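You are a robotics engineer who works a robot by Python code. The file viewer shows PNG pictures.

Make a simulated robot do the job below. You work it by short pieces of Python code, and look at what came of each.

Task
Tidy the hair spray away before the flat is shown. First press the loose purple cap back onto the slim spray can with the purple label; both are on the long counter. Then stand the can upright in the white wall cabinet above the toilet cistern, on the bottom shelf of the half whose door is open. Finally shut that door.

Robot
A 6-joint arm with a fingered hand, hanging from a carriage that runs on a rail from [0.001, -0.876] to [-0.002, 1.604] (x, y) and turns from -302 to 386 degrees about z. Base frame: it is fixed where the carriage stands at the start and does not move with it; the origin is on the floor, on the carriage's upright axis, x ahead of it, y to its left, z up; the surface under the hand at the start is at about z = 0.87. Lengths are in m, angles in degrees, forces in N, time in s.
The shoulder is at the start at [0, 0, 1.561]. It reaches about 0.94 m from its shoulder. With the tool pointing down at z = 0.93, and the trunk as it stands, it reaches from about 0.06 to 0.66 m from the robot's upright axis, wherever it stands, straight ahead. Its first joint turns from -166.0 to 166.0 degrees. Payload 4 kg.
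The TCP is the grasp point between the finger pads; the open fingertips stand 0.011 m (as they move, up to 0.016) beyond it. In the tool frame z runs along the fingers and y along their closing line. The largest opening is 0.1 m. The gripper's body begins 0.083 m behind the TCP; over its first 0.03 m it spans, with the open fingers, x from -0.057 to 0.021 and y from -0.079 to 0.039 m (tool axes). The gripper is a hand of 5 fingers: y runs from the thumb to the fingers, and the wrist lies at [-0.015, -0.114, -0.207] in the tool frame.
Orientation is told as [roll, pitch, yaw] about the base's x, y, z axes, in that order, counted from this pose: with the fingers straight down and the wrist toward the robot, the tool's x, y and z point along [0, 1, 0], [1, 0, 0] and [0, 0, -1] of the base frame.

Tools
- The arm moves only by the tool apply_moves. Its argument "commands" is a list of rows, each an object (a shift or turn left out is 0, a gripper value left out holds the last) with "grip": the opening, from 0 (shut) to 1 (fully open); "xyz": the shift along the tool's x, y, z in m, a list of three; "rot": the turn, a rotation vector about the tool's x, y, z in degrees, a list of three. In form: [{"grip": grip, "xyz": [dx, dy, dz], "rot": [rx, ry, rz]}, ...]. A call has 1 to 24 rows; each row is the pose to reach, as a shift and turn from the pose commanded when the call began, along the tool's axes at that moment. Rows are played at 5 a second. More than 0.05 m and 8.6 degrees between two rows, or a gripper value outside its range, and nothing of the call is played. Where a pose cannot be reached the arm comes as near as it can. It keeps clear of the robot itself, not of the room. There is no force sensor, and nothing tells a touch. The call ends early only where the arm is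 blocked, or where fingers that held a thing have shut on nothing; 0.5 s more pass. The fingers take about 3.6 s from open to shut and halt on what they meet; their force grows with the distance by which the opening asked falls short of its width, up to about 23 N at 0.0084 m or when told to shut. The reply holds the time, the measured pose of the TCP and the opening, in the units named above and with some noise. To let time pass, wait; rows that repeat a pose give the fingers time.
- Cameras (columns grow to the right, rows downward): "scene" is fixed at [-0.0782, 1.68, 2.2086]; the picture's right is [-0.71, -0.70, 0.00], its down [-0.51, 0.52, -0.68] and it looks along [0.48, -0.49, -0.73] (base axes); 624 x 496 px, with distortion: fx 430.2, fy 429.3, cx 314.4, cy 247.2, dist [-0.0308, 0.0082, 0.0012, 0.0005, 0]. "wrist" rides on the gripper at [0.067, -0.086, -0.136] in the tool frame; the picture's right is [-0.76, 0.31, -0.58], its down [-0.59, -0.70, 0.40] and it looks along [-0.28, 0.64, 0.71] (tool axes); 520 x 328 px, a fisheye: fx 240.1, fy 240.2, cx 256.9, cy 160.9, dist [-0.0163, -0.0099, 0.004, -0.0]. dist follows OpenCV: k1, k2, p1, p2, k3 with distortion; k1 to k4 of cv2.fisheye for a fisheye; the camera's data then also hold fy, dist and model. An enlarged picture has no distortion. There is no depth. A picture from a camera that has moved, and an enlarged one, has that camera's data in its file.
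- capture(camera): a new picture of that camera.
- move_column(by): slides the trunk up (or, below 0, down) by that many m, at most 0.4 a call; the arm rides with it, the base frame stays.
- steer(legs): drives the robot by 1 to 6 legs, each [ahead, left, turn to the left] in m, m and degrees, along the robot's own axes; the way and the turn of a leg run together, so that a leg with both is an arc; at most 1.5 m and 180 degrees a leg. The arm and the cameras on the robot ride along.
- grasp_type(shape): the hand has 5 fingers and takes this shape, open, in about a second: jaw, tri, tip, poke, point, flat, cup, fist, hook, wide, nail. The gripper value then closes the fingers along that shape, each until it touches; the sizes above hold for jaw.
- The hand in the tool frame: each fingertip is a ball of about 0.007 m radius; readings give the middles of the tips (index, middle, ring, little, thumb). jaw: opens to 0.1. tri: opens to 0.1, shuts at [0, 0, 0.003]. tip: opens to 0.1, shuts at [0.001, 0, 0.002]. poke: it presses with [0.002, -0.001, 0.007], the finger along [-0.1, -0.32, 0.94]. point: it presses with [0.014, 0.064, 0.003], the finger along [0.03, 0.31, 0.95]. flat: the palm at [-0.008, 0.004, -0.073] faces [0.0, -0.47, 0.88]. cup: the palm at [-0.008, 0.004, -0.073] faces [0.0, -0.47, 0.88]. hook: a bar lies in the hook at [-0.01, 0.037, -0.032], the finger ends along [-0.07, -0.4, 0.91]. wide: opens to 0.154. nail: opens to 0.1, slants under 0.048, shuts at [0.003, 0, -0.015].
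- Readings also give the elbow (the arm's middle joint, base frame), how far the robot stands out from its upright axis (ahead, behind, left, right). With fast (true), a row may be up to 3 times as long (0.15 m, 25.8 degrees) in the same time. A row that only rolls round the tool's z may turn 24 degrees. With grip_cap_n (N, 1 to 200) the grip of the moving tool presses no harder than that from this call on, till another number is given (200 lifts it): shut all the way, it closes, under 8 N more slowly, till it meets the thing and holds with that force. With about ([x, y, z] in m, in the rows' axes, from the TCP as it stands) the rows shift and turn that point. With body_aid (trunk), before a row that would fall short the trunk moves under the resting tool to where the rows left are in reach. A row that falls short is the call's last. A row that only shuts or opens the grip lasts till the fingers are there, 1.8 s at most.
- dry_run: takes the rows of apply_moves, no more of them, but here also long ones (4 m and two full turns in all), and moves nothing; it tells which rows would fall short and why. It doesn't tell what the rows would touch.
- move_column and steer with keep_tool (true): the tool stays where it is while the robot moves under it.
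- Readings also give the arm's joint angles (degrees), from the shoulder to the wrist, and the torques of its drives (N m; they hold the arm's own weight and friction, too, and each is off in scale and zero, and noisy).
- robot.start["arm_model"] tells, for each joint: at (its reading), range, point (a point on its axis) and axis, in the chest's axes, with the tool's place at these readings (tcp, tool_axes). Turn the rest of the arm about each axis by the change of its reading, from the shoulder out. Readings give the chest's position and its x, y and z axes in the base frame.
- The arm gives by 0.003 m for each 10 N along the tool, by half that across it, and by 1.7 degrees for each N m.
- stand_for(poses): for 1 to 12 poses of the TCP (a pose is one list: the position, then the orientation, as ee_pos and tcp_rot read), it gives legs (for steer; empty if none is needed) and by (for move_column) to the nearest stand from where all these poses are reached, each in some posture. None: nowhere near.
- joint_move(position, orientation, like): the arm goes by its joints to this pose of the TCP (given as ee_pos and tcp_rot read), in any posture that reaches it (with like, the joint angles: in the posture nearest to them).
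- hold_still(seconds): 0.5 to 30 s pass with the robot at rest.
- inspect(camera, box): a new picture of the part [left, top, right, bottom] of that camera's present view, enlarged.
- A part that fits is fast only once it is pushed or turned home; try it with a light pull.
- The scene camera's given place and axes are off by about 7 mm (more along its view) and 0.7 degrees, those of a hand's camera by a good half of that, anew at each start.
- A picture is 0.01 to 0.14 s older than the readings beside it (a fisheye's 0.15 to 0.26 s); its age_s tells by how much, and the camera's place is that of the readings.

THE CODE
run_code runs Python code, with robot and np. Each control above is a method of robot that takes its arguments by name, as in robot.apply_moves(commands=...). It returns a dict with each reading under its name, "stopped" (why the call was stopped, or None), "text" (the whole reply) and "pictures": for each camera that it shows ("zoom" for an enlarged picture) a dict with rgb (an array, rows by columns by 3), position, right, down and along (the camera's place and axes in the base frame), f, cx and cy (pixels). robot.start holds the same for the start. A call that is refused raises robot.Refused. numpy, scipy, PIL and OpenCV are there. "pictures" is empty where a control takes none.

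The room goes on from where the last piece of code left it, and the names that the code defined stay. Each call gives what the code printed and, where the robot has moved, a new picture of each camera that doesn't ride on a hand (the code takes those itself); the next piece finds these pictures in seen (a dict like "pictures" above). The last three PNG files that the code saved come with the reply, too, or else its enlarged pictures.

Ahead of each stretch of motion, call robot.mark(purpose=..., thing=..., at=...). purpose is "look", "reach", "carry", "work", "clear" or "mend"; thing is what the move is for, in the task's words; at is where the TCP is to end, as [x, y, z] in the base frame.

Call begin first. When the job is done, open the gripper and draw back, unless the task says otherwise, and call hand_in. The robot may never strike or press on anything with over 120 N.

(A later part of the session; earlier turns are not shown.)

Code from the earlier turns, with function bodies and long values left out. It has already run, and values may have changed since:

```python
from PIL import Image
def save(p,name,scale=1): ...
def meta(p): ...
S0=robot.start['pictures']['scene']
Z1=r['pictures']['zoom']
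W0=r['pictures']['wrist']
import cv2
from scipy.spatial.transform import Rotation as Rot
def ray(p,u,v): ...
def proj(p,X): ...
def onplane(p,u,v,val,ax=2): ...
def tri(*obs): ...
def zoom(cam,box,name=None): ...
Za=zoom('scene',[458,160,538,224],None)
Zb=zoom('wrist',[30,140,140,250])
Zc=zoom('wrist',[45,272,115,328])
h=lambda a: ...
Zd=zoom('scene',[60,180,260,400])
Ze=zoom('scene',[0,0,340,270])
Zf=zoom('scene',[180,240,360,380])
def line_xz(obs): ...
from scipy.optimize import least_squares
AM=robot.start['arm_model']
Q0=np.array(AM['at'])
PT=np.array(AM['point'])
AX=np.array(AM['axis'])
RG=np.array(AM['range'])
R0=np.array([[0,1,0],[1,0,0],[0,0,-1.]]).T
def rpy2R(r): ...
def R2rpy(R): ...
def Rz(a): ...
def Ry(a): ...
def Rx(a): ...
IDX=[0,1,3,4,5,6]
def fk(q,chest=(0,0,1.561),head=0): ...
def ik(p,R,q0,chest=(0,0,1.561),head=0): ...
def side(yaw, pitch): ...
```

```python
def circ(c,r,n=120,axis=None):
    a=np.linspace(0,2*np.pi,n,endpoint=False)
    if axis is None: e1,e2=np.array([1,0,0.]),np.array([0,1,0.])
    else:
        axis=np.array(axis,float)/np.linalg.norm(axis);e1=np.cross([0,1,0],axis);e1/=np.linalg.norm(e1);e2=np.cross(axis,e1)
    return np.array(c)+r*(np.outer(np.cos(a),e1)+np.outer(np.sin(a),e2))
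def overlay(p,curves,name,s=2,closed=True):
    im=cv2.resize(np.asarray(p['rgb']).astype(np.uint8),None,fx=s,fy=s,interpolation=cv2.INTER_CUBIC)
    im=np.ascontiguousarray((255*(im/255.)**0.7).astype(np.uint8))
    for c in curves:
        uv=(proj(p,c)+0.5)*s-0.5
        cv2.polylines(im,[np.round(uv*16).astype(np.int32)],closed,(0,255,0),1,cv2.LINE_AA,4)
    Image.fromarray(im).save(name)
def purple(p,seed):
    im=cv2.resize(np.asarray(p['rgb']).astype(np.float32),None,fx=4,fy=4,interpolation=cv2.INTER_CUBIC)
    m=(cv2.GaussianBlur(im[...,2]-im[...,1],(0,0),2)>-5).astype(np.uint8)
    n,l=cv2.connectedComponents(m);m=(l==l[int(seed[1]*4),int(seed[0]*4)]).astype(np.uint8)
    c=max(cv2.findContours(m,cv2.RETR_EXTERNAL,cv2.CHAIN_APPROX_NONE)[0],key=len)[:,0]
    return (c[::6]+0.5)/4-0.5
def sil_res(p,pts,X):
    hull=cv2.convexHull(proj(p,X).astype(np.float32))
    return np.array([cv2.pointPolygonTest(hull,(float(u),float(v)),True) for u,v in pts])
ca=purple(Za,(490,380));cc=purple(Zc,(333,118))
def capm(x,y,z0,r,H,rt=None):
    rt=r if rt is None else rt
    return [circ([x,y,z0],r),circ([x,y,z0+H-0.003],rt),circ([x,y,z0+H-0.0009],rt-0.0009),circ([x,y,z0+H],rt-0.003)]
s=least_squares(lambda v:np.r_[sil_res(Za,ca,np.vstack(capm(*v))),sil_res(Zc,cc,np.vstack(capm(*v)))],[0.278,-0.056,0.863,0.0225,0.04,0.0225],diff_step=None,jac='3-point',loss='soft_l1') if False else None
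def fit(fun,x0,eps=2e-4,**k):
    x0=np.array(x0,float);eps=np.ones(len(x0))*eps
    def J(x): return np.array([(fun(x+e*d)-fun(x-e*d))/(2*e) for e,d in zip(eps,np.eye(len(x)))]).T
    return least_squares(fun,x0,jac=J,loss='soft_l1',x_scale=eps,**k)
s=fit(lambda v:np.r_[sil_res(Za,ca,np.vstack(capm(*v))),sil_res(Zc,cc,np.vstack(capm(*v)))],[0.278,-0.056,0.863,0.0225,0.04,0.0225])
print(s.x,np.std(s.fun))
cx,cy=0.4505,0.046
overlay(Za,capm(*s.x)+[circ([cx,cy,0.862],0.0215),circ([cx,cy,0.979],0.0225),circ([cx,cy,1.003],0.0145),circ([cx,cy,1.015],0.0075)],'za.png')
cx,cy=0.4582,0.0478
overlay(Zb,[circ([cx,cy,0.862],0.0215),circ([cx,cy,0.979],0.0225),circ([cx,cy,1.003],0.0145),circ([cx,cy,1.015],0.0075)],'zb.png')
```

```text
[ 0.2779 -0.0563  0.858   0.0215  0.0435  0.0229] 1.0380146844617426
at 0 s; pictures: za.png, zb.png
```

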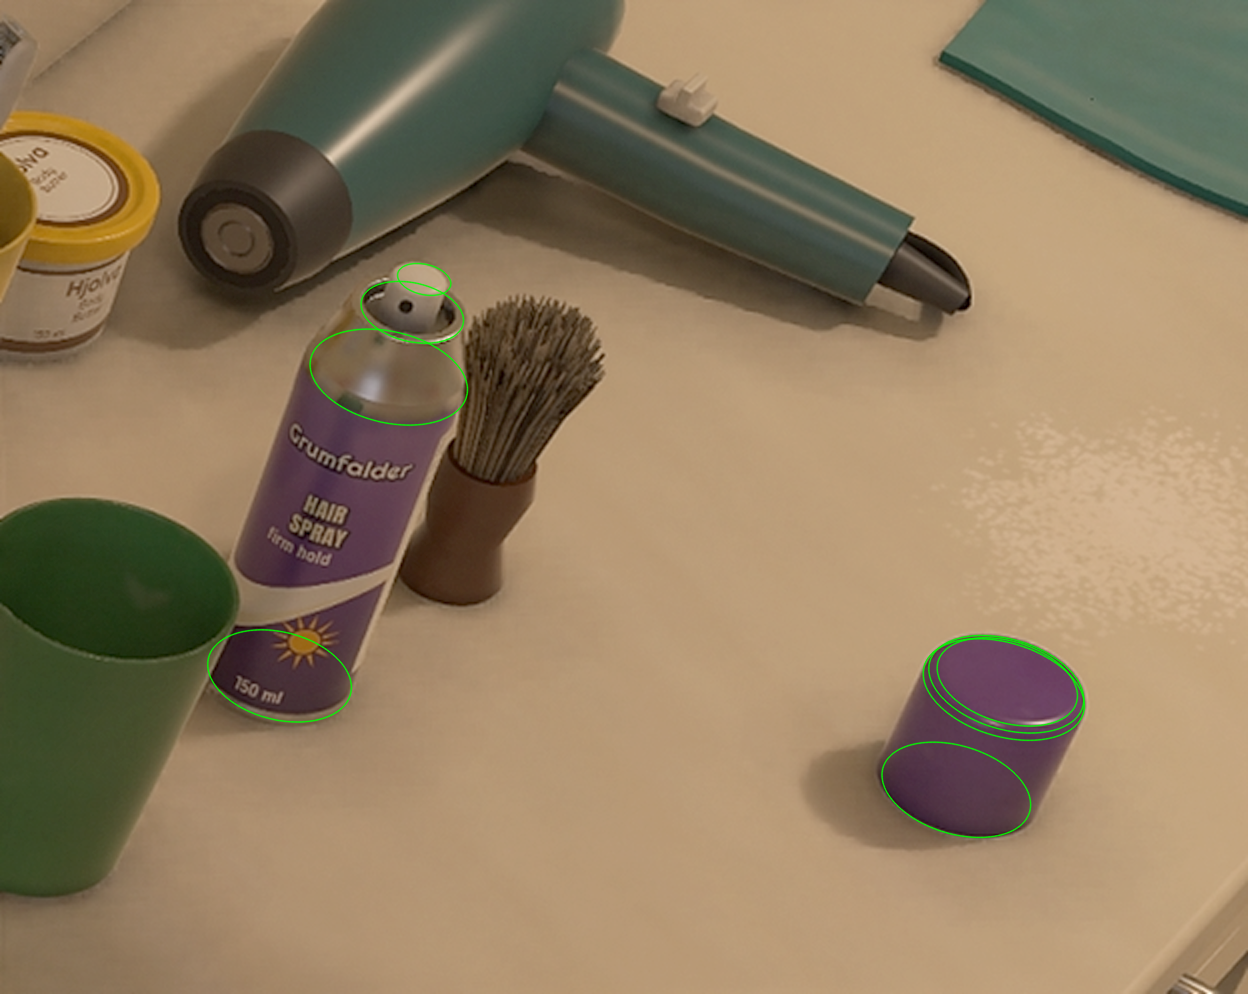

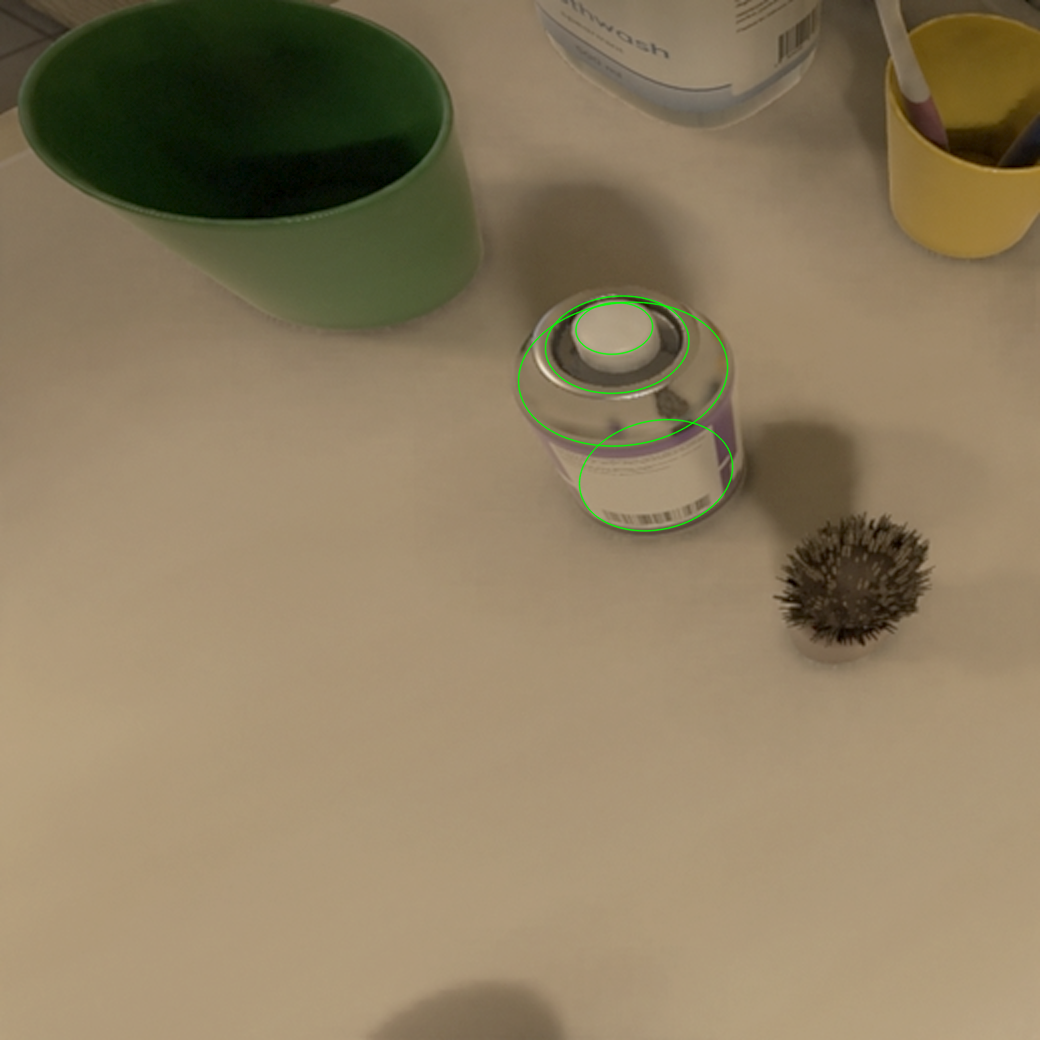

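```python
from scipy.interpolate import PchipInterpolator
from scipy.spatial.transform import RotationSpline
ST=dict(p=np.array([0.4604,-0.1315,1.2251]),R=rpy2R([0,0,0]),g=1.0,last=robot.start)
def show(r):
    print({k:r[k] for k in r if k in('t','stopped','ee_pos','tcp_rot','gripper_width','joint angles','joint torques','elbow','robot x, y, heading','chest position')})
def plan(wps,v=0.04,w=7.0,n=None,ease=True):
    # wps: list of (p,R,grip); None keeps the last
    P=[ST['p']];Rs=[ST['R']];G=[ST['g']]
    for p,R,g in wps:
        P.append(P[-1] if p is None else np.array(p,float));Rs.append(Rs[-1] if R is None else R);G.append(G[-1] if g is None else g)
    P=np.array(P);RR=Rot.from_matrix(np.array(Rs))
    c=np.maximum(np.linalg.norm(np.diff(P,axis=0),axis=1)/v,np.degrees((RR[1:]*RR[:-1].inv()).magnitude())/w)+1e-6
    s=np.r_[0,np.cumsum(c)]
    fp=PchipInterpolator(s,P);fr=RotationSpline(s,RR)
    N=n or int(np.ceil(s[-1]+(2 if ease else 0)))
    wt=np.ones(N)
    if ease and N>=3:
        k=np.arange(N);wt=np.minimum(1,np.minimum((k+1)/3,(N-k)/3))
    u=np.cumsum(wt)/wt.sum()*s[-1];u[-1]=s[-1]
    return [(fp(x),fr(x).as_matrix(),float(np.interp(x,s,G))) for x in u]
def rows_of(tr):
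    return [dict(grip=float(np.clip(g,0,1)),xyz=(ST['R'].T@(p-ST['p'])).tolist(),rot=Rot.from_matrix(ST['R'].T@R).as_rotvec(degrees=True).tolist()) for p,R,g in tr]
def play(tr,**k):
    for i in range(0,len(tr),24):
        part=tr[i:i+24]
        r=robot.apply_moves(commands=rows_of(part),**k)
        ST.update(p=part[-1][0].copy(),R=part[-1][1].copy(),g=part[-1][2],last=r)
        err=np.array(r['ee_pos'])-ST['p']
        if r['stopped'] or np.linalg.norm(err)>0.015 or 'short' in r['text']:
            print('!!',r['text']);break
    show(r);print('cmd',ST['p'],R2rpy(ST['R']),'err',err)
    return r
def go(wps,v=0.04,w=7.0,n=None,ease=True,**k): return play(plan(wps,v,w,n,ease),**k)
def dry(tr):
    print(robot.dry_run(commands=rows_of(tr))['text'])
RC=rpy2R([0,0,-12])
tr=plan([([0.31,-0.068,1.07],rpy2R([0,0,-10]),0.85),([0.278,-0.056,0.965],RC,0.8)])
print(len(tr));dry(tr)
q=Q0
for p,R,g in tr:
    q,e=ik(p,R,q);print(p,q.round(0),round(e,4))
```

```text
11
would fall short: row 7, 8, 9, 10, 11 (row 7: joint 4 at its end (1 is at the shoulder); short by 0.033 m and 1.0 degrees; another posture of the arm reaches the last pose; with body_aid the robot looks for a place from which the rows are in reach)
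fingertips at the last pose, as now bent (base frame): [[0.333, -0.062, 0.965], [0.331, -0.079, 0.961], [0.328, -0.095, 0.965], [0.321, -0.109, 0.986], [0.221, -0.044, 0.962]]
[ 0.4491 -0.1266  1.2186] [  16.   14.    0.  125.   34. -106.  -46.] 0.0
[ 0.4275 -0.1173  1.2046] [  15.   10.    0.  129.   34. -104.  -43.] 0.0
[ 0.3975 -0.1044  1.1817] [  13.    2.    0.  133.   34. -100.  -42.] 0.0
[ 0.3706 -0.0929  1.1565] [ 11.  -4.   0. 135.  38. -95. -42.] 0.0
[ 0.3471 -0.083   1.1295] [  6. -10.   0. 136.  50. -89. -48.] 0.0
[ 0.327  -0.0748  1.101 ] [ -2.  -9.   0. 135.  84. -84. -76.] 0.0007
[ 0.3106 -0.0682  1.0712] [ -5. -11.   0. 133.  84. -80. -71.] 0.0147
[ 0.297  -0.063   1.0388] [ 26. -27.   0. 129. -22. -65.   8.] 0.0
[ 0.286  -0.0588  1.003 ] [ 22. -30.   0. 124. -12. -58.   2.] 0.0
[ 0.2803 -0.0567  0.9778] [ 20. -30.   0. 120.  -8. -53.   0.] 0.0
[ 0.278 -0.056  0.965] [ 19. -31.   0. 118.  -7. -51.  -0.] 0.0
at 0 s; pictures: scene
```

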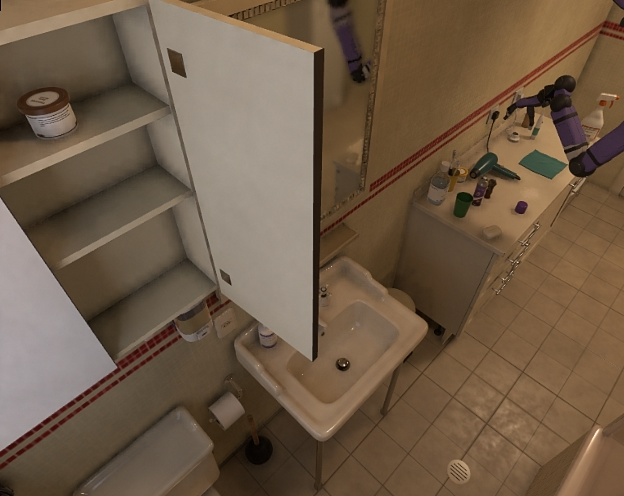

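```python
def jac(q):
    p,R,_=fk(q);J=[]
    for i in IDX:
        d=np.array(q,float);d[i]+=0.01;p2,R2,_=fk(d)
        J.append(np.r_[p2-p,0.2*Rot.from_matrix(R2@R.T).as_rotvec()]/np.radians(0.01))
    return np.array(J).T
def cond(q):
    J=jac(q);return float(np.sign(np.linalg.det(J))*np.linalg.svd(J)[1][-1])
print('start',cond(Q0))
QA=np.array([10,-20,0,100,0,-40,0.])
for cz in (1.561,1.645):
 for cy in (0,0.1,0.2):
  for yaw in (0,-12,-25,-40,-55):
    out=[]
    for p in ([0.278,-0.056,0.885],[0.455,0.047,1.06],[0.455,0.047,1.0]):
        q,e=ik(np.array(p),rpy2R([0,0,yaw]),QA,(0,cy,cz));out.append(f"{q[IDX].round(0)} e{e:.3f} c{cond(q):.3f}")
    print(cz,cy,yaw,*out,sep=' | ')
```

```text
start 0.04123376539981413
1.561 | 0 | 0 | [ 35. -25. 101. -27. -40. -11.] e0.000 c-0.044 | [-10.  -2. 112.  21. -73. -12.] e0.000 c-0.017 | [ -8.  -4. 103.  10. -63.  -3.] e0.000 c-0.036
1.561 | 0 | -12 | [ 18. -27. 102.  -5. -38.  -2.] e0.000 c-0.039 | [-21.   4. 109.  64. -69. -35.] e0.000 c-0.027 | [-17.  -1. 102.  38. -61. -10.] e0.000 c-0.040
1.561 | 0 | -25 | [ -2. -27. 102.  21. -39.   9.] e0.000 c-0.039 | [-26.   9. 104.  84. -62. -39.] e0.002 c-0.043 | [-25.   3.  97.  62. -59. -15.] e0.000 c-0.050
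1.561 | 0 | -40 | [-20. -23.  99.  47. -44.  18.] e0.000 c-0.048 | [-27.   8. 101.  84. -57. -24.] e0.025 c-0.054 | [-29.  10.  89.  81. -55. -15.] e0.000 c-0.066
1.561 | 0 | -55 | [-29. -17.  93.  67. -50.  22.] e0.000 c-0.060 | [-28.   9.  97.  84. -54. -10.] e0.050 c-0.061 | [-29.  13.  83.  84. -54.  -3.] e0.020 c-0.075
1.561 | 0.1 | 0 | [ 61. -15.  92. -49. -46. -15.] e0.000 c-0.063 | [ 20.   1. 111. -40. -72.  23.] e0.000 c-0.021 | [ 16.  -2. 102. -21. -62.   6.] e0.000 c-0.038
1.561 | 0.1 | -12 | [ 53. -19.  96. -33. -43. -11.] e0.000 c-0.054 | [  3.  -2. 112.  18. -73. -10.] e0.000 c-0.017 | [  5.  -4. 103.   9. -63.  -2.] e0.000 c-0.036
1.561 | 0.1 | -25 | [ 40. -22.  99. -12. -40.  -4.] e0.000 c-0.048 | [ -9.   4. 109.  65. -68. -35.] e0.000 c-0.028 | [ -5.  -1. 101.  39. -61. -11.] e0.000 c-0.040
1.561 | 0.1 | -40 | [ 22. -22.  99.  14. -40.   5.] e0.000 c-0.047 | [-14.   9. 104.  84. -61. -37.] e0.006 c-0.045 | [-13.   5.  96.  66. -58. -16.] e0.000 c-0.052
1.561 | 0.1 | -55 | [  6. -19.  96.  39. -44.  13.] e0.000 c-0.053 | [-15.   9. 100.  84. -56. -22.] e0.029 c-0.055 | [-17.  11.  88.  84. -55. -15.] e0.000 c-0.069
1.561 | 0.2 | 0 | [ 71.  -1.  79. -58. -48. -17.] e0.000 c-0.079 | [ 37.   9. 102. -66. -67.  33.] e0.000 c-0.037 | [ 34.   5.  95. -43. -60.  11.] e0.000 c-0.048
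1.561 | 0.2 | -12 | [ 67.  -6.  85. -45. -46. -13.] e0.000 c-0.071 | [ 30.   3. 107. -36. -71.  20.] e0.000 c-0.023 | [ 27.   1.  99. -19. -62.   5.] e0.000 c-0.040
1.561 | 0.2 | -25 | [ 61. -10.  89. -29. -44.  -9.] e0.000 c-0.064 | [ 14.   2. 109.  22. -72. -12.] e0.000 c-0.019 | [ 17.  -0. 100.  11. -62.  -3.] e0.000 c-0.038
1.561 | 0.2 | -40 | [ 49. -13.  92.  -7. -42.  -2.] e0.000 c-0.058 | [  3.   8. 104.  67. -67. -34.] e0.000 c-0.034 | [  6.   3.  97.  43. -61. -11.] e0.000 c-0.044
1.561 | 0.2 | -55 | [ 36. -13.  92.  15. -42.   5.] e0.000 c-0.058 | [ -1.  13.  98.  84. -60. -34.] e0.005 c-0.052 | [ -1.   9.  90.  67. -57. -14.] e0.000 c-0.058
1.645 | 0 | 0 | [ 33. -19.  80. -21. -27. -17.] e0.000 c-0.049 | [ -7.  -4.  99.   8. -59.  -1.] e0.000 c-0.043 | [ -7.  -3.  88.   6. -48.   1.] e0.000 c-0.061
1.645 | 0 | -12 | [ 18. -21.  82.  -4. -24.  -3.] e0.000 c-0.044 | [-16.  -2.  98.  33. -58.  -5.] e0.000 c-0.046 | [-15.  -2.  87.  24. -48.   3.] e0.000 c-0.063
1.645 | 0 | -25 | [ -0. -21.  81.  17. -25.  13.] e0.000 c-0.045 | [-24.   2.  93.  55. -56.  -8.] e0.000 c-0.054 | [-22.   2.  83.  42. -49.   6.] e0.000 c-0.068
1.645 | 0 | -40 | [-17. -18.  78.  36. -32.  29.] e0.000 c-0.054 | [-29.   9.  86.  74. -54.  -7.] e0.000 c-0.068 | [-27.   7.  75.  59. -50.  11.] e0.000 c-0.078
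1.645 | 0 | -55 | [-26. -13.  73.  51. -40.  40.] e0.000 c-0.068 | [-30.  15.  77.  84. -53.   0.] e0.007 c-0.082 | [-30.  15.  65.  71. -51.  17.] e0.000 c-0.086
1.645 | 0.1 | 0 | [ 58. -10.  71. -38. -33. -29.] e0.000 c-0.071 | [ 15.  -3.  98. -17. -58.   3.] e0.000 c-0.045 | [ 14.  -2.  87. -13. -48.  -2.] e0.000 c-0.063
1.645 | 0.1 | -12 | [ 51. -13.  75. -26. -29. -20.] e0.000 c-0.063 | [  6.  -4.  99.   7. -59.  -1.] e0.000 c-0.043 | [  6.  -3.  88.   5. -48.   1.] e0.000 c-0.062
1.645 | 0.1 | -25 | [ 39. -16.  78. -10. -26.  -7.] e0.000 c-0.056 | [ -4.  -2.  98.  33. -58.  -5.] e0.000 c-0.046 | [ -2.  -1.  86.  25. -48.   4.] e0.000 c-0.063
1.645 | 0.1 | -40 | [ 23. -16.  78.  11. -26.   9.] e0.000 c-0.054 | [-12.   3.  92.  58. -56.  -8.] e0.000 c-0.056 | [-10.   3.  81.  45. -49.   7.] e0.000 c-0.070
1.645 | 0.1 | -55 | [  9. -14.  76.  30. -30.  23.] e0.000 c-0.061 | [-16.  10.  84.  77. -54.  -6.] e0.000 c-0.071 | [-15.   9.  73.  61. -50.  12.] e0.000 c-0.080
1.645 | 0.2 | 0 | [ 69.   4.  56. -44. -36. -35.] e0.000 c-0.076 | [ 33.   4.  91. -38. -57.   5.] e0.000 c-0.054 | [ 32.   4.  80. -28. -48.  -5.] e0.000 c-0.071
1.645 | 0.2 | -12 | [ 65.  -1.  62. -35. -32. -27.] e0.000 c-0.079 | [ 26.   1.  95. -16. -58.   2.] e0.000 c-0.048 | [ 25.   2.  83. -12. -48.  -2.] e0.000 c-0.066
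1.645 | 0.2 | -25 | [ 59.  -5.  68. -23. -29. -17.] e0.000 c-0.075 | [ 17.  -0.  96.   9. -58.  -1.] e0.000 c-0.046 | [ 17.   1.  84.   7. -48.   1.] e0.000 c-0.065
1.645 | 0.2 | -40 | [ 49.  -7.  71.  -6. -27.  -4.] e0.000 c-0.070 | [  7.   2.  93.  38. -57.  -5.] e0.000 c-0.051 | [  9.   3.  82.  28. -48.   4.] e0.000 c-0.067
1.645 | 0.2 | -55 | [ 37.  -8.  71.  12. -27.   9.] e0.000 c-0.070 | [  0.   8.  87.  60. -55.  -6.] e0.000 c-0.062 | [  2.   7.  76.  47. -48.   8.] e0.000 c-0.075
at 0 s; pictures: none, as the robot has not moved
```

```python
ch=(0,0,1.641)
q1,e=ik(np.array([0.278,-0.056,0.96]),RC,QA,ch);print(q1,e,cond(q1))
for u in np.linspace(0,1,9):
    p,R,pts=fk(Q0+(q1-Q0)*u,ch);print(p,R2rpy(R).round(0),pts[3])
```

```text
[ 18.1858 -26.9853   0.     100.9906  -4.6609 -37.0821  -2.1291] 1.8922074386549968e-12 -0.03897348311850835
[ 0.4604 -0.1315  1.3051] [-0.  0. -0.] [ 0.1368 -0.0395  1.2962]
[ 0.4506 -0.1471  1.2552] [-3.  2. -5.] [ 0.1045 -0.0307  1.2842]
[ 0.4373 -0.1569  1.2067] [-6.  4. -8.] [ 0.0714 -0.0213  1.2755]
[ 0.4208 -0.1599  1.1596] [ -8.   4. -11.] [ 0.0377 -0.0115  1.27  ]
[ 0.4009 -0.1553  1.1138] [ -9.   3. -12.] [ 0.0038 -0.0012  1.268 ]
[ 0.3773 -0.1426  1.0699] [ -9.   3. -12.] [-0.0301  0.0094  1.2693]
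[ 0.3493 -0.1216  1.0287] [ -8.   2. -12.] [-0.0636  0.0202  1.274 ]
[ 0.3163 -0.0925  0.9915] [ -5.   1. -12.] [-0.0964  0.0311  1.282 ]
[ 0.278 -0.056  0.96 ] [ -0.  -0. -12.] [-0.1283  0.0421  1.2932]
at 0 s; pictures: none, as the robot has not moved
```

```python
robot.mark(purpose='reach',thing='purple cap',at=[0.278,-0.056,0.89])
r=robot.grasp_type(shape='tri');print(r['fingertips'])
r=robot.move_column(by=0.08);show(r)
r=robot.joint_move(position=[0.278,-0.056,0.96],orientation=[0,0,-12],like=q1.tolist());print(r['text'])
ST.update(p=np.array([0.278,-0.056,0.96]),R=RC,last=r)
W1=robot.capture(camera='wrist')['pictures']['wrist'];print(meta(W1));R1=r
overlay(W1,capm(0.278,-0.056,0.862,0.0225,0.04),'w1.png')
Zs1=zoom('scene',[460,125,580,225]);save(Zs1,'zs.png',2)
```

```text
[[0.0095, 0.0552, -0.0006], [-0.0093, 0.0564, 0.0049], [-0.0241, -0.0147, -0.0333], [-0.035, -0.0137, -0.0406], [0.0, -0.0577, 0.0032]]
{'stopped': None, 't': 2.4, 'ee_pos': [0.4603, -0.1312, 1.3038], 'tcp_rot': [0.1, 0.1, 0.0], 'gripper_width': 0.0998, 'joint angles': [16.1, 16.6, 0.0, 123.2, 35.0, -106.9, -46.8], 'joint torques': [0.21, 16.41, 0.65, 5.35, -0.37, 0.59, 0.15], 'elbow': [0.137, -0.0372, 1.2984], 'robot x, y, heading': [-0.0005, 0.0014, 0.1], 'chest position': [-0.0003, -0.0005, 1.6398]}
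t: 5.0
ee_pos: [0.2779, -0.0563, 0.9599]
tcp_rot: [-0.2, 0.2, -12.2]
gripper_width: 0.0998
shape: tri
fingertips: [[0.0095, 0.0552, -0.0006], [-0.0093, 0.0564, 0.0049], [-0.0245, -0.0173, -0.0414], [-0.0331, -0.0141, -0.0498], [0.0, -0.0577, 0.0032]]
joint angles: [17.3, -27.0, 0.0, 101.1, -3.6, -37.2, -2.0]
joint torques: [-0.36, -0.02, 0.74, 6.69, -0.03, 1.06, 0.13]
elbow: [-0.1274, 0.0417, 1.293]
trunk travel left (down, up): [-0.593, 0.007]
robot x, y, heading: [-0.0005, 0.0014, 0.1]
stands out: [0.347, 0.202, 0.108, 0.121]
chest position: [-0.0003, -0.0005, 1.6398]
chest axes: [[1.0, 0.0, 0.0001], [0.0, 1.0, 0.0], [-0.0001, 0.0, 1.0]]
{'position': array([0.2082, 0.0272, 1.0957]), 'right': array([ 0.1413, -0.8027,  0.5795]), 'down': array([-0.8126, -0.4284, -0.3953]), 'along': array([ 0.5654, -0.4151, -0.7127]), 'f': 240.1, 'cx': 256.9, 'cy': 160.9, 'fy': 240.2, 'dist': array([-0.0163, -0.0099,  0.004 , -0.    ]), 'model': 'fisheye', 'age_s': 0.196}
at 5 s; pictures: scene, w1.png, zs.png
```

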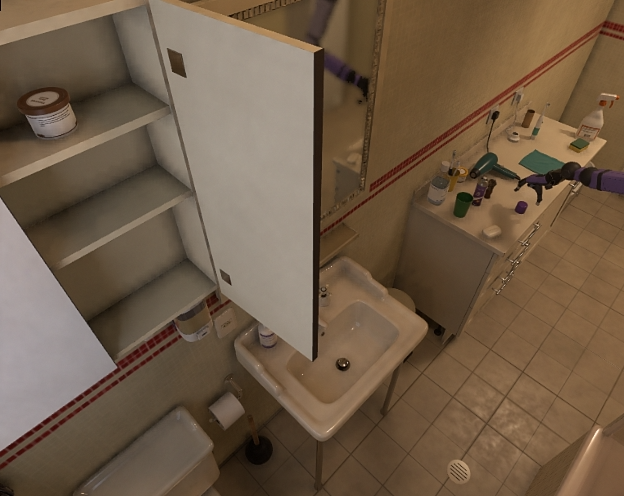

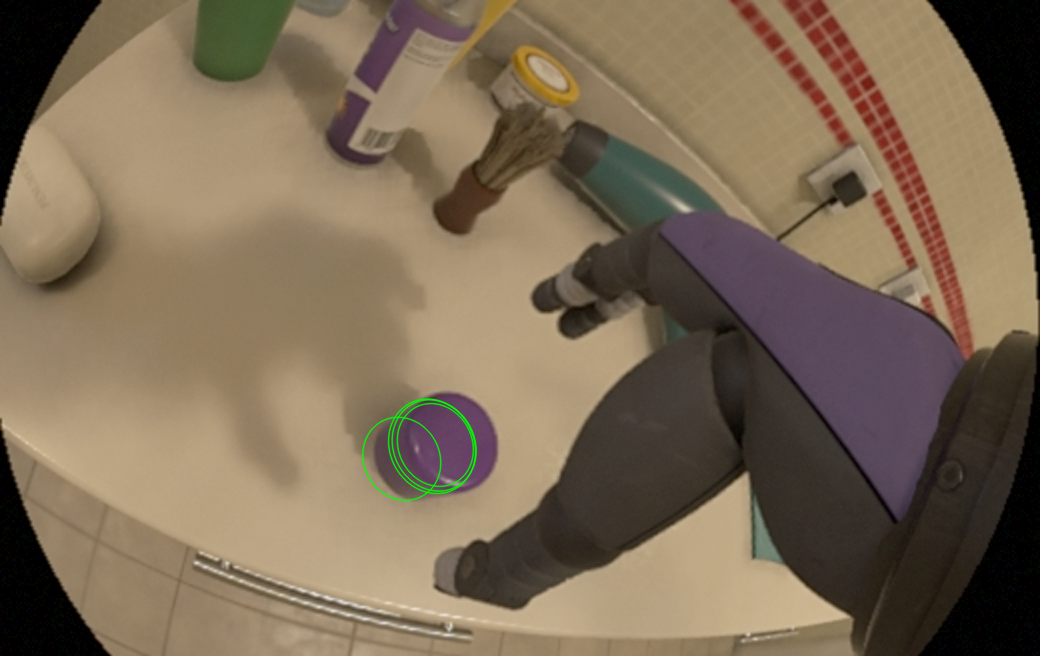

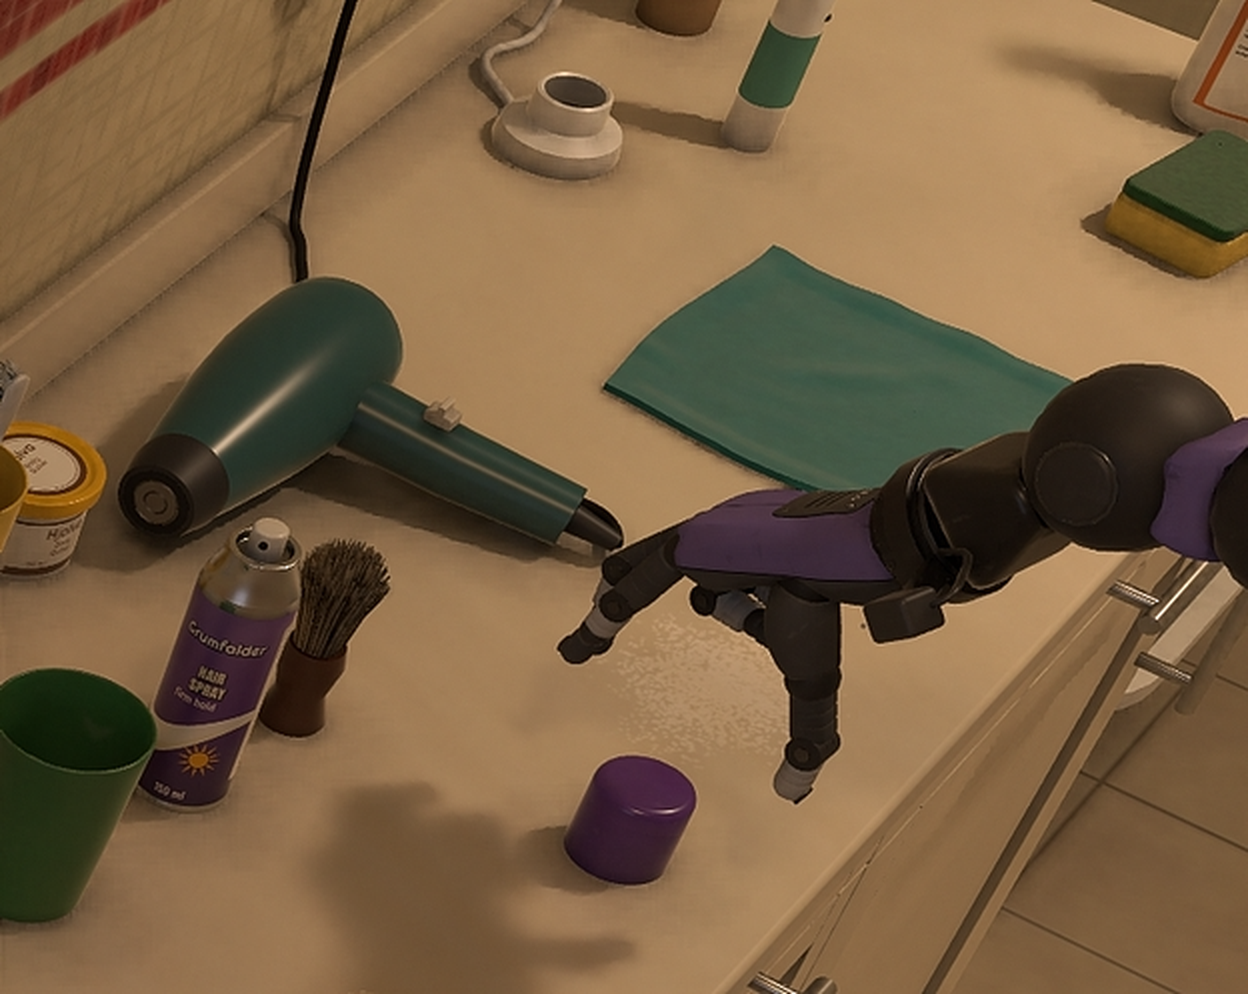

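```python
def tips(r):
    return np.array(r['ee_pos'])+np.array(r['fingertips'])@rpy2R(r['tcp_rot']).T
def balls(p,T,rad=0.007): return [circ(t,rad,40,axis=t-p['position']) for t in T]
Z1c=zoom('wrist',[175,125,315,305]);overlay(Z1c,balls(Z1c,tips(R1)[[0,1,4]]),'a.png')
Z1k=zoom('wrist',[150,0,300,125]);overlay(Z1k,[],'b.png')
Zs1b=zoom('scene',[502,165,562,213]);overlay(Zs1b,balls(Zs1b,tips(R1)[[0,1,4]])+balls(Zs1b,[W1['position']],0.002),'c.png')
c1=purple(Z1c,proj(Z1c,onplane(W1,225,220,0.91))[0])
s=fit(lambda v:np.r_[sil_res(Z1c,c1,np.vstack(capm(*v))),sil_res(Zc,cc,np.vstack(capm(*v)))],[0.278,-0.06,0.87,0.0225,0.04]);print(s.x,np.std(s.fun))
```

```text
[ 0.2776 -0.0583  0.8745  0.022   0.0445] 3.0587136672719106
at 5 s; pictures: a.png, b.png, c.png
```

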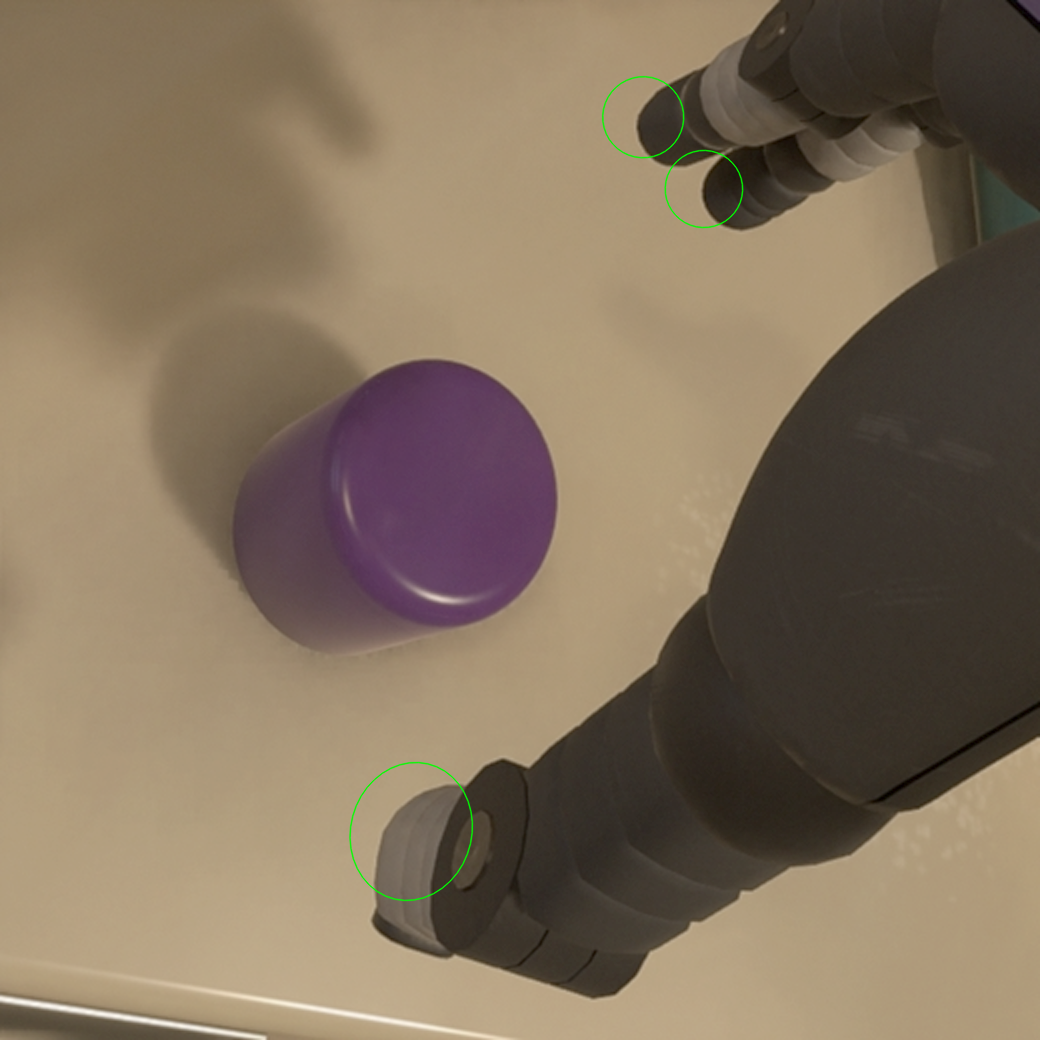

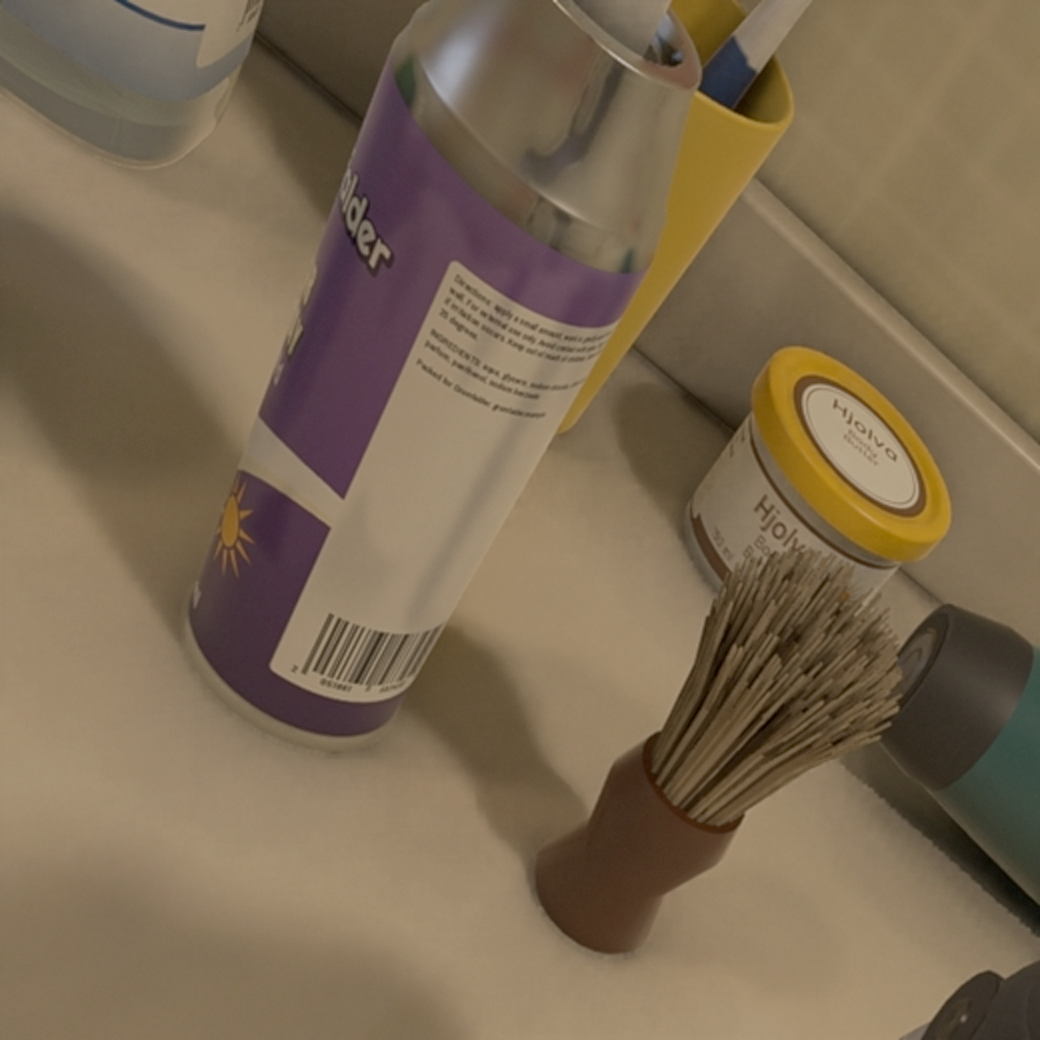

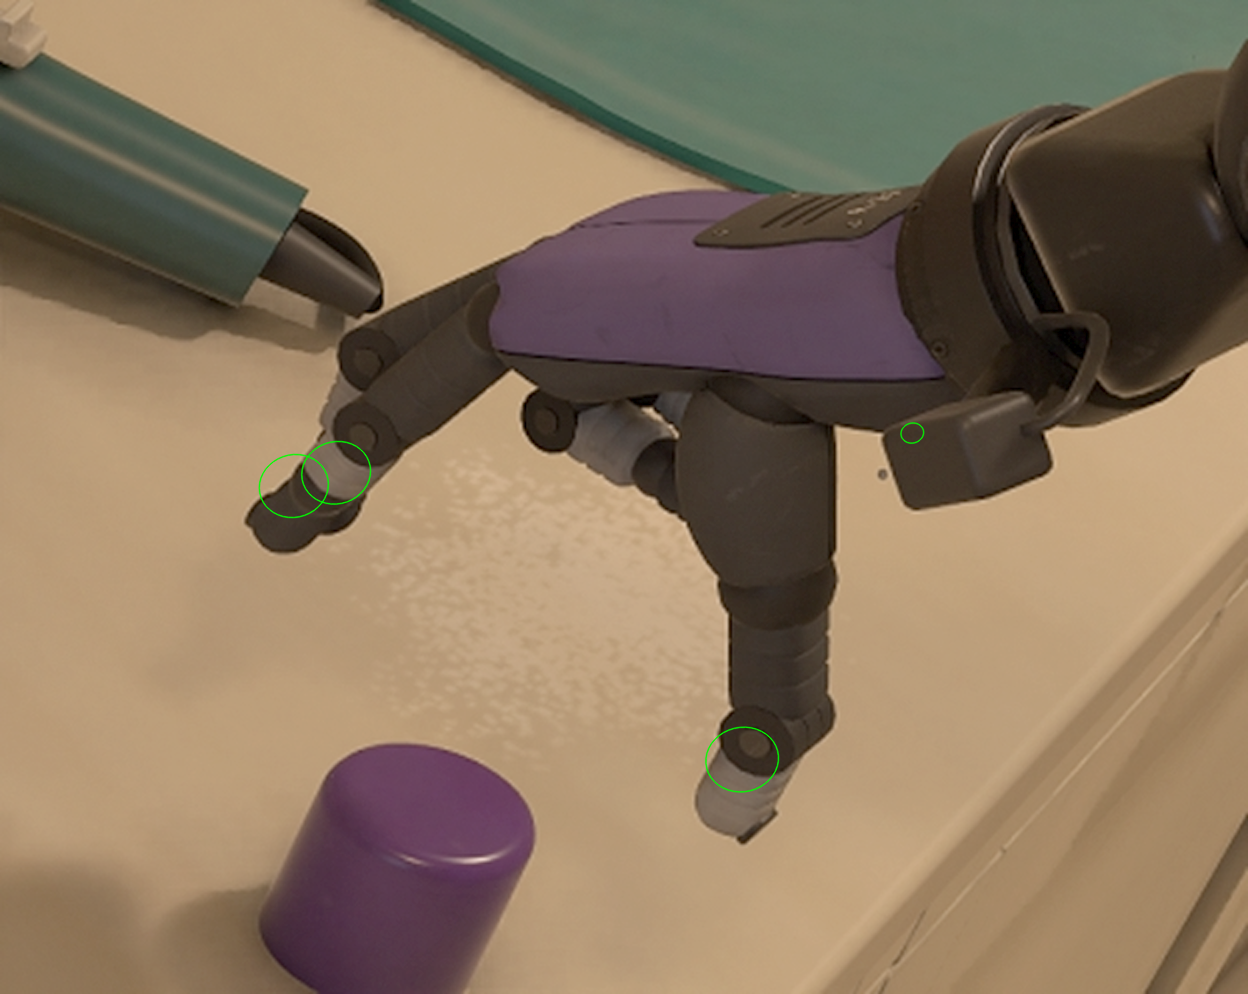

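```python
def corr(p,c,own=None):
    # c: shift (camera axes) and turn (rad) of the camera
    M=Rot.from_matrix(np.array([p['right'],p['down'],p['along']]).T).as_matrix()
    if own is not None: c=c+own
    q=dict(p);q['position']=np.array(p['position'])+M@c[:3];M2=M@Rot.from_rotvec(c[3:]).as_matrix()
    q['right'],q['down'],q['along']=M2.T;return q
H=lambda L:h(np.array(L,float))
cap1=H([(432,359),(490,377),(536,428),(557,500),(541,565),(497,611),(440,631),(385,646),(330,653),(280,632),(246,590),(233,530),(243,478),(280,435),(325,405),(375,375)])
capZc=H([(578,272),(590,305),(622,317),(680,297),(730,255),(757,215),(770,175),(760,147),(730,138),(690,148),(640,182),(597,226)])
capZa=H([(985,635),(1040,648),(1075,675),(1085,705),(1062,760),(1036,815),(1010,832),(975,836),(920,822),(885,793),(878,770),(900,715),(928,657),(950,641)])
canZ1k=H([(391,50),(350,160),(300,305),(245,455),(194,595),(660,240),(610,340),(540,465),(470,585),(402,700)])
canZ1k_top=H([(397,85),(430,143),(500,209),(560,251),(610,270),(640,273)])
canZ1k_bot=H([(191,620),(207,662),(255,707),(310,732),(350,736),(385,724)])
def ptcurve(p,pts,C):
    poly=proj(p,C).astype(np.float32)
    return np.array([cv2.pointPolygonTest(poly,(float(u),float(v)),True) for u,v in pts])
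T1=tips(R1)[[0,1,4]]
names=['wx','wy','wz','wa','wb','wc','sx','sy','sz','sa','sb','sc','capx','capy','z0','capr','capH','canx','cany','canr','zlb','zlt','zn','bx','by','bz','tx','ty','tz']
x0=np.r_[np.zeros(12),0.278,-0.056,0.87,0.0225,0.04,0.455,0.047,0.0225,0.875,0.985,1.02,0.61,-0.057,0.92,0.44,-0.036,0.96]
def res0(x):
    cw,cs=x[:6],x[6:12];cap=np.vstack(capm(*x[12:17]));kx,ky,kr,zlb,zlt,zn=x[17:23];B=x[23:26];Tb=x[26:29]
    w=lambda p:corr(p,cw);s=lambda p:corr(p,cs)
    out=[cw[:3]/0.003,cw[3:]/np.radians(0.35),cs[:3]/np.array([.005,.005,.01]),cs[3:]/np.radians(0.5),[(x[14]-0.87)/0.005,(zlb-x[14]-0.004)/0.002]]
    out+=[((proj(w(Z1c),T1)-H([(678,126),(741,192),(438,854)]))/np.array([[1.5],[1.5],[4]])).ravel()]
    out+=[((proj(s(Zs1b),T1)-H([(284,521),(328,503),(732,802)]))/2).ravel()]
    out+=[sil_res(w(Z1c),cap1,cap)/1.5,sil_res(w(Zc),capZc,cap)/4,sil_res(s(Za),capZa,cap)/1]
    body=np.vstack([circ([kx,ky,0.8],kr),circ([kx,ky,1.02],kr)])
    out+=[sil_res(w(Z1k),canZ1k,body)/2,ptcurve(w(Z1k),canZ1k_top,circ([kx,ky,zlt],kr))/2,ptcurve(w(Z1k),canZ1k_bot,circ([kx,ky,zlb],kr))/2]
    out+=[(proj(s(Za),[kx,ky,zn])[0]-H((419,280)))/0.7,(proj(w(Zb),[kx,ky,zn])[0]-H((614,327)))/1.2]
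    out+=[ptcurve(s(Za),H([(305,372),(335,402),(370,417),(410,422),(445,415)]),circ([kx,ky,zlt],kr)),ptcurve(s(Za),H([(213,680),(245,705),(290,714),(330,708),(348,696)]),circ([kx,ky,zlb],kr))]
    out+=[(proj(s(Za),B)[0]-H((55,180)))/2,(proj(w(W0),B)[0]-H((332,325)))/1,(proj(w(Z1k),B)[0]-H((860,446)))/2]
    out+=[(proj(s(Za),Tb)[0]-H((535,330)))/8,(proj(w(Zb),Tb)[0]-H((855,572)))/8,(proj(w(Z1k),Tb)[0]-H((835,600)))/15]
    return np.concatenate([np.ravel(o) for o in out])
s0=fit(res0,x0);cov=np.linalg.inv(s0.jac.T@s0.jac)
for n,v,e in zip(names,s0.x,np.sqrt(np.diag(cov))):print(n,round(v,4),round(e,4))
print(res0(s0.x).round(1))
CW,CS=s0.x[:6],s0.x[6:12]
overlay(corr(Z1c,CW),balls(Z1c,T1)+capm(*s0.x[12:17]),'a.png')
```

```text
wx -0.0039 0.0008
wy -0.0009 0.0009
wz 0.0029 0.0013
wa 0.0012 0.004
wb -0.0094 0.0036
wc -0.0125 0.0021
sx 0.0012 0.0046
sy -0.0017 0.0048
sz -0.0005 0.0066
sa 0.0002 0.0024
sb 0.0008 0.0024
sc -0.0062 0.0029
capx 0.2788 0.0006
capy -0.0557 0.001
z0 0.8698 0.0012
capr 0.0231 0.0002
capH 0.0419 0.0007
canx 0.4524 0.0008
cany 0.0471 0.001
canr 0.0232 0.0002
zlb 0.8747 0.0013
zlt 0.9887 0.0011
zn 1.0227 0.0012
bx 0.6061 0.0019
by -0.053 0.0019
bz 0.9223 0.002
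tx 0.4395 0.0034
ty -0.0327 0.0036
tz 0.9675 0.0047
[-1.3 -0.3  1.   0.2 -1.5 -2.   0.2 -0.3 -0.   0.   0.1 -0.7 -0.   0.4
  0.1 -0.8 -1.   1.6  0.8 -0.4  0.3 -0.2 -0.1  1.1 -0.2 -1.3 -0.2 -0.2
  0.3 -0.5 -0.3  0.7  0.5 -0.1 -0.3 -0.3 -0.2  0.  -0.4  0.5  0.   0.3
  0.2  0.3  0.1  0.3  0.2 -0.1 -0.2 -0.4 -0.2  0.   0.1  0.2  0.2 -0.2
 -0.   0.2 -0.1 -0.6  0.7  0.5 -0.3 -0.4  0.2 -0.2  0.1  0.3 -0.  -0.2
  0.5  0.4  0.4  1.4 -0.3 -0.6 -0.4  0.1 -0.2 -0.4  0.6  0.3  0.4 -0.4
  0.  -0.4 -0.1 -0.   0.  -0.1  0.1 -0.1  0.5  0.2 -0.7  0.   0.   0.
 -0.3  0.7 -0.6  0.3  0.3 -0.2 -0.3  0.7  0.1  1.   0.5 -0.5  0.2 -0.1
 -0.  -0.3 -0.1  0.2]
at 5 s; pictures: a.png
```

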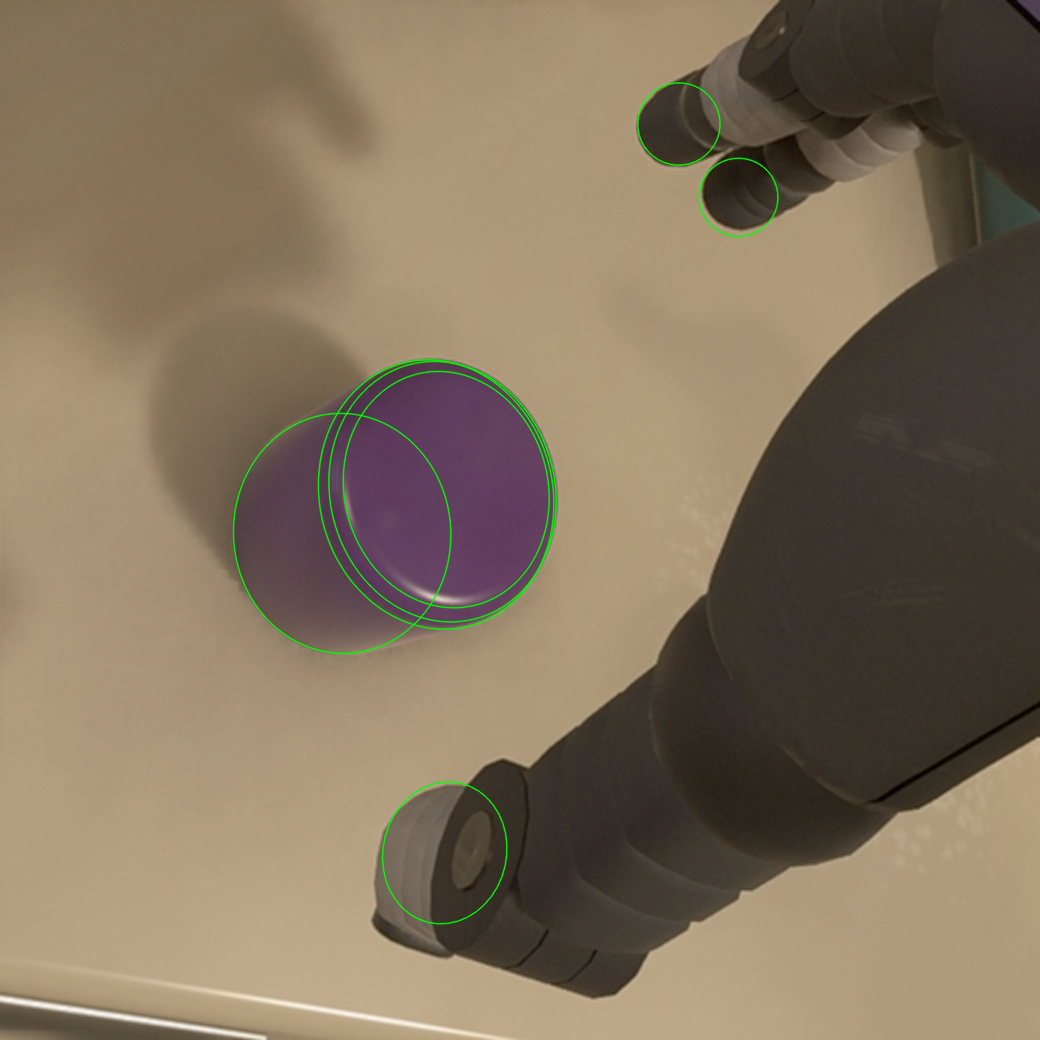

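```python
robot.mark(purpose='reach',thing='purple cap',at=[0.279,-0.0557,0.899])
r=go([([0.279,-0.0556,0.899],RC,0.62)],v=0.012)
print(r['fingertips'])
r=play([(ST['p'],ST['R'],0.3)],grip_cap_n=18)
print(r['fingertips']);R2=r
Z2c=zoom('wrist',[190,135,330,295]);overlay(corr(Z2c,CW),balls(Z2c,tips(R2)[[0,1,4]])+capm(*s0.x[12:17]),'a.png')
Zs2=zoom('scene',[497,178,557,226]);overlay(corr(Zs2,CS),capm(*s0.x[12:17]),'c.png')
```

```text
{'stopped': None, 't': 7.1, 'ee_pos': [0.2799, -0.0545, 0.8988], 'tcp_rot': [-0.2, 0.2, -12.2], 'gripper_width': 0.0632, 'joint angles': [16.8, -22.4, 0.0, 86.4, -3.0, -27.1, -2.5], 'joint torques': [-0.75, 1.71, 0.89, 6.11, 0.15, 0.96, 0.11], 'elbow': [-0.1018, 0.032, 1.2821], 'robot x, y, heading': [-0.0005, 0.0014, 0.1], 'chest position': [-0.0003, -0.0005, 1.6398]}
cmd [ 0.279  -0.0556  0.899 ] [  0.   0. -12.] err [ 0.0009  0.0011 -0.0002]
[[0.0096, 0.0375, 0.0041], [-0.0091, 0.0354, 0.0024], [-0.0245, -0.0173, -0.0414], [-0.0326, -0.0157, -0.0493], [0.0009, -0.0367, 0.0029]]
{'stopped': None, 't': 8.4, 'ee_pos': [0.2799, -0.0545, 0.899], 'tcp_rot': [-0.2, 0.2, -12.2], 'gripper_width': 0.0386, 'joint angles': [16.8, -22.4, 0.0, 86.4, -2.9, -27.2, -2.5], 'joint torques': [-0.46, 1.55, 0.78, 5.9, 0.0, 1.11, 0.1], 'elbow': [-0.1018, 0.032, 1.2821], 'robot x, y, heading': [-0.0005, 0.0014, 0.1], 'chest position': [-0.0003, -0.0005, 1.6398]}
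cmd [ 0.279  -0.0556  0.899 ] [  0.   0. -12.] err [0.0009 0.0011 0.    ]
[[0.0105, 0.0239, 0.0045], [-0.0083, 0.024, 0.0034], [-0.0228, -0.0179, -0.0455], [-0.0306, -0.0174, -0.0563], [0.0002, -0.0311, 0.0028]]
at 8 s; pictures: scene, a.png, c.png
```

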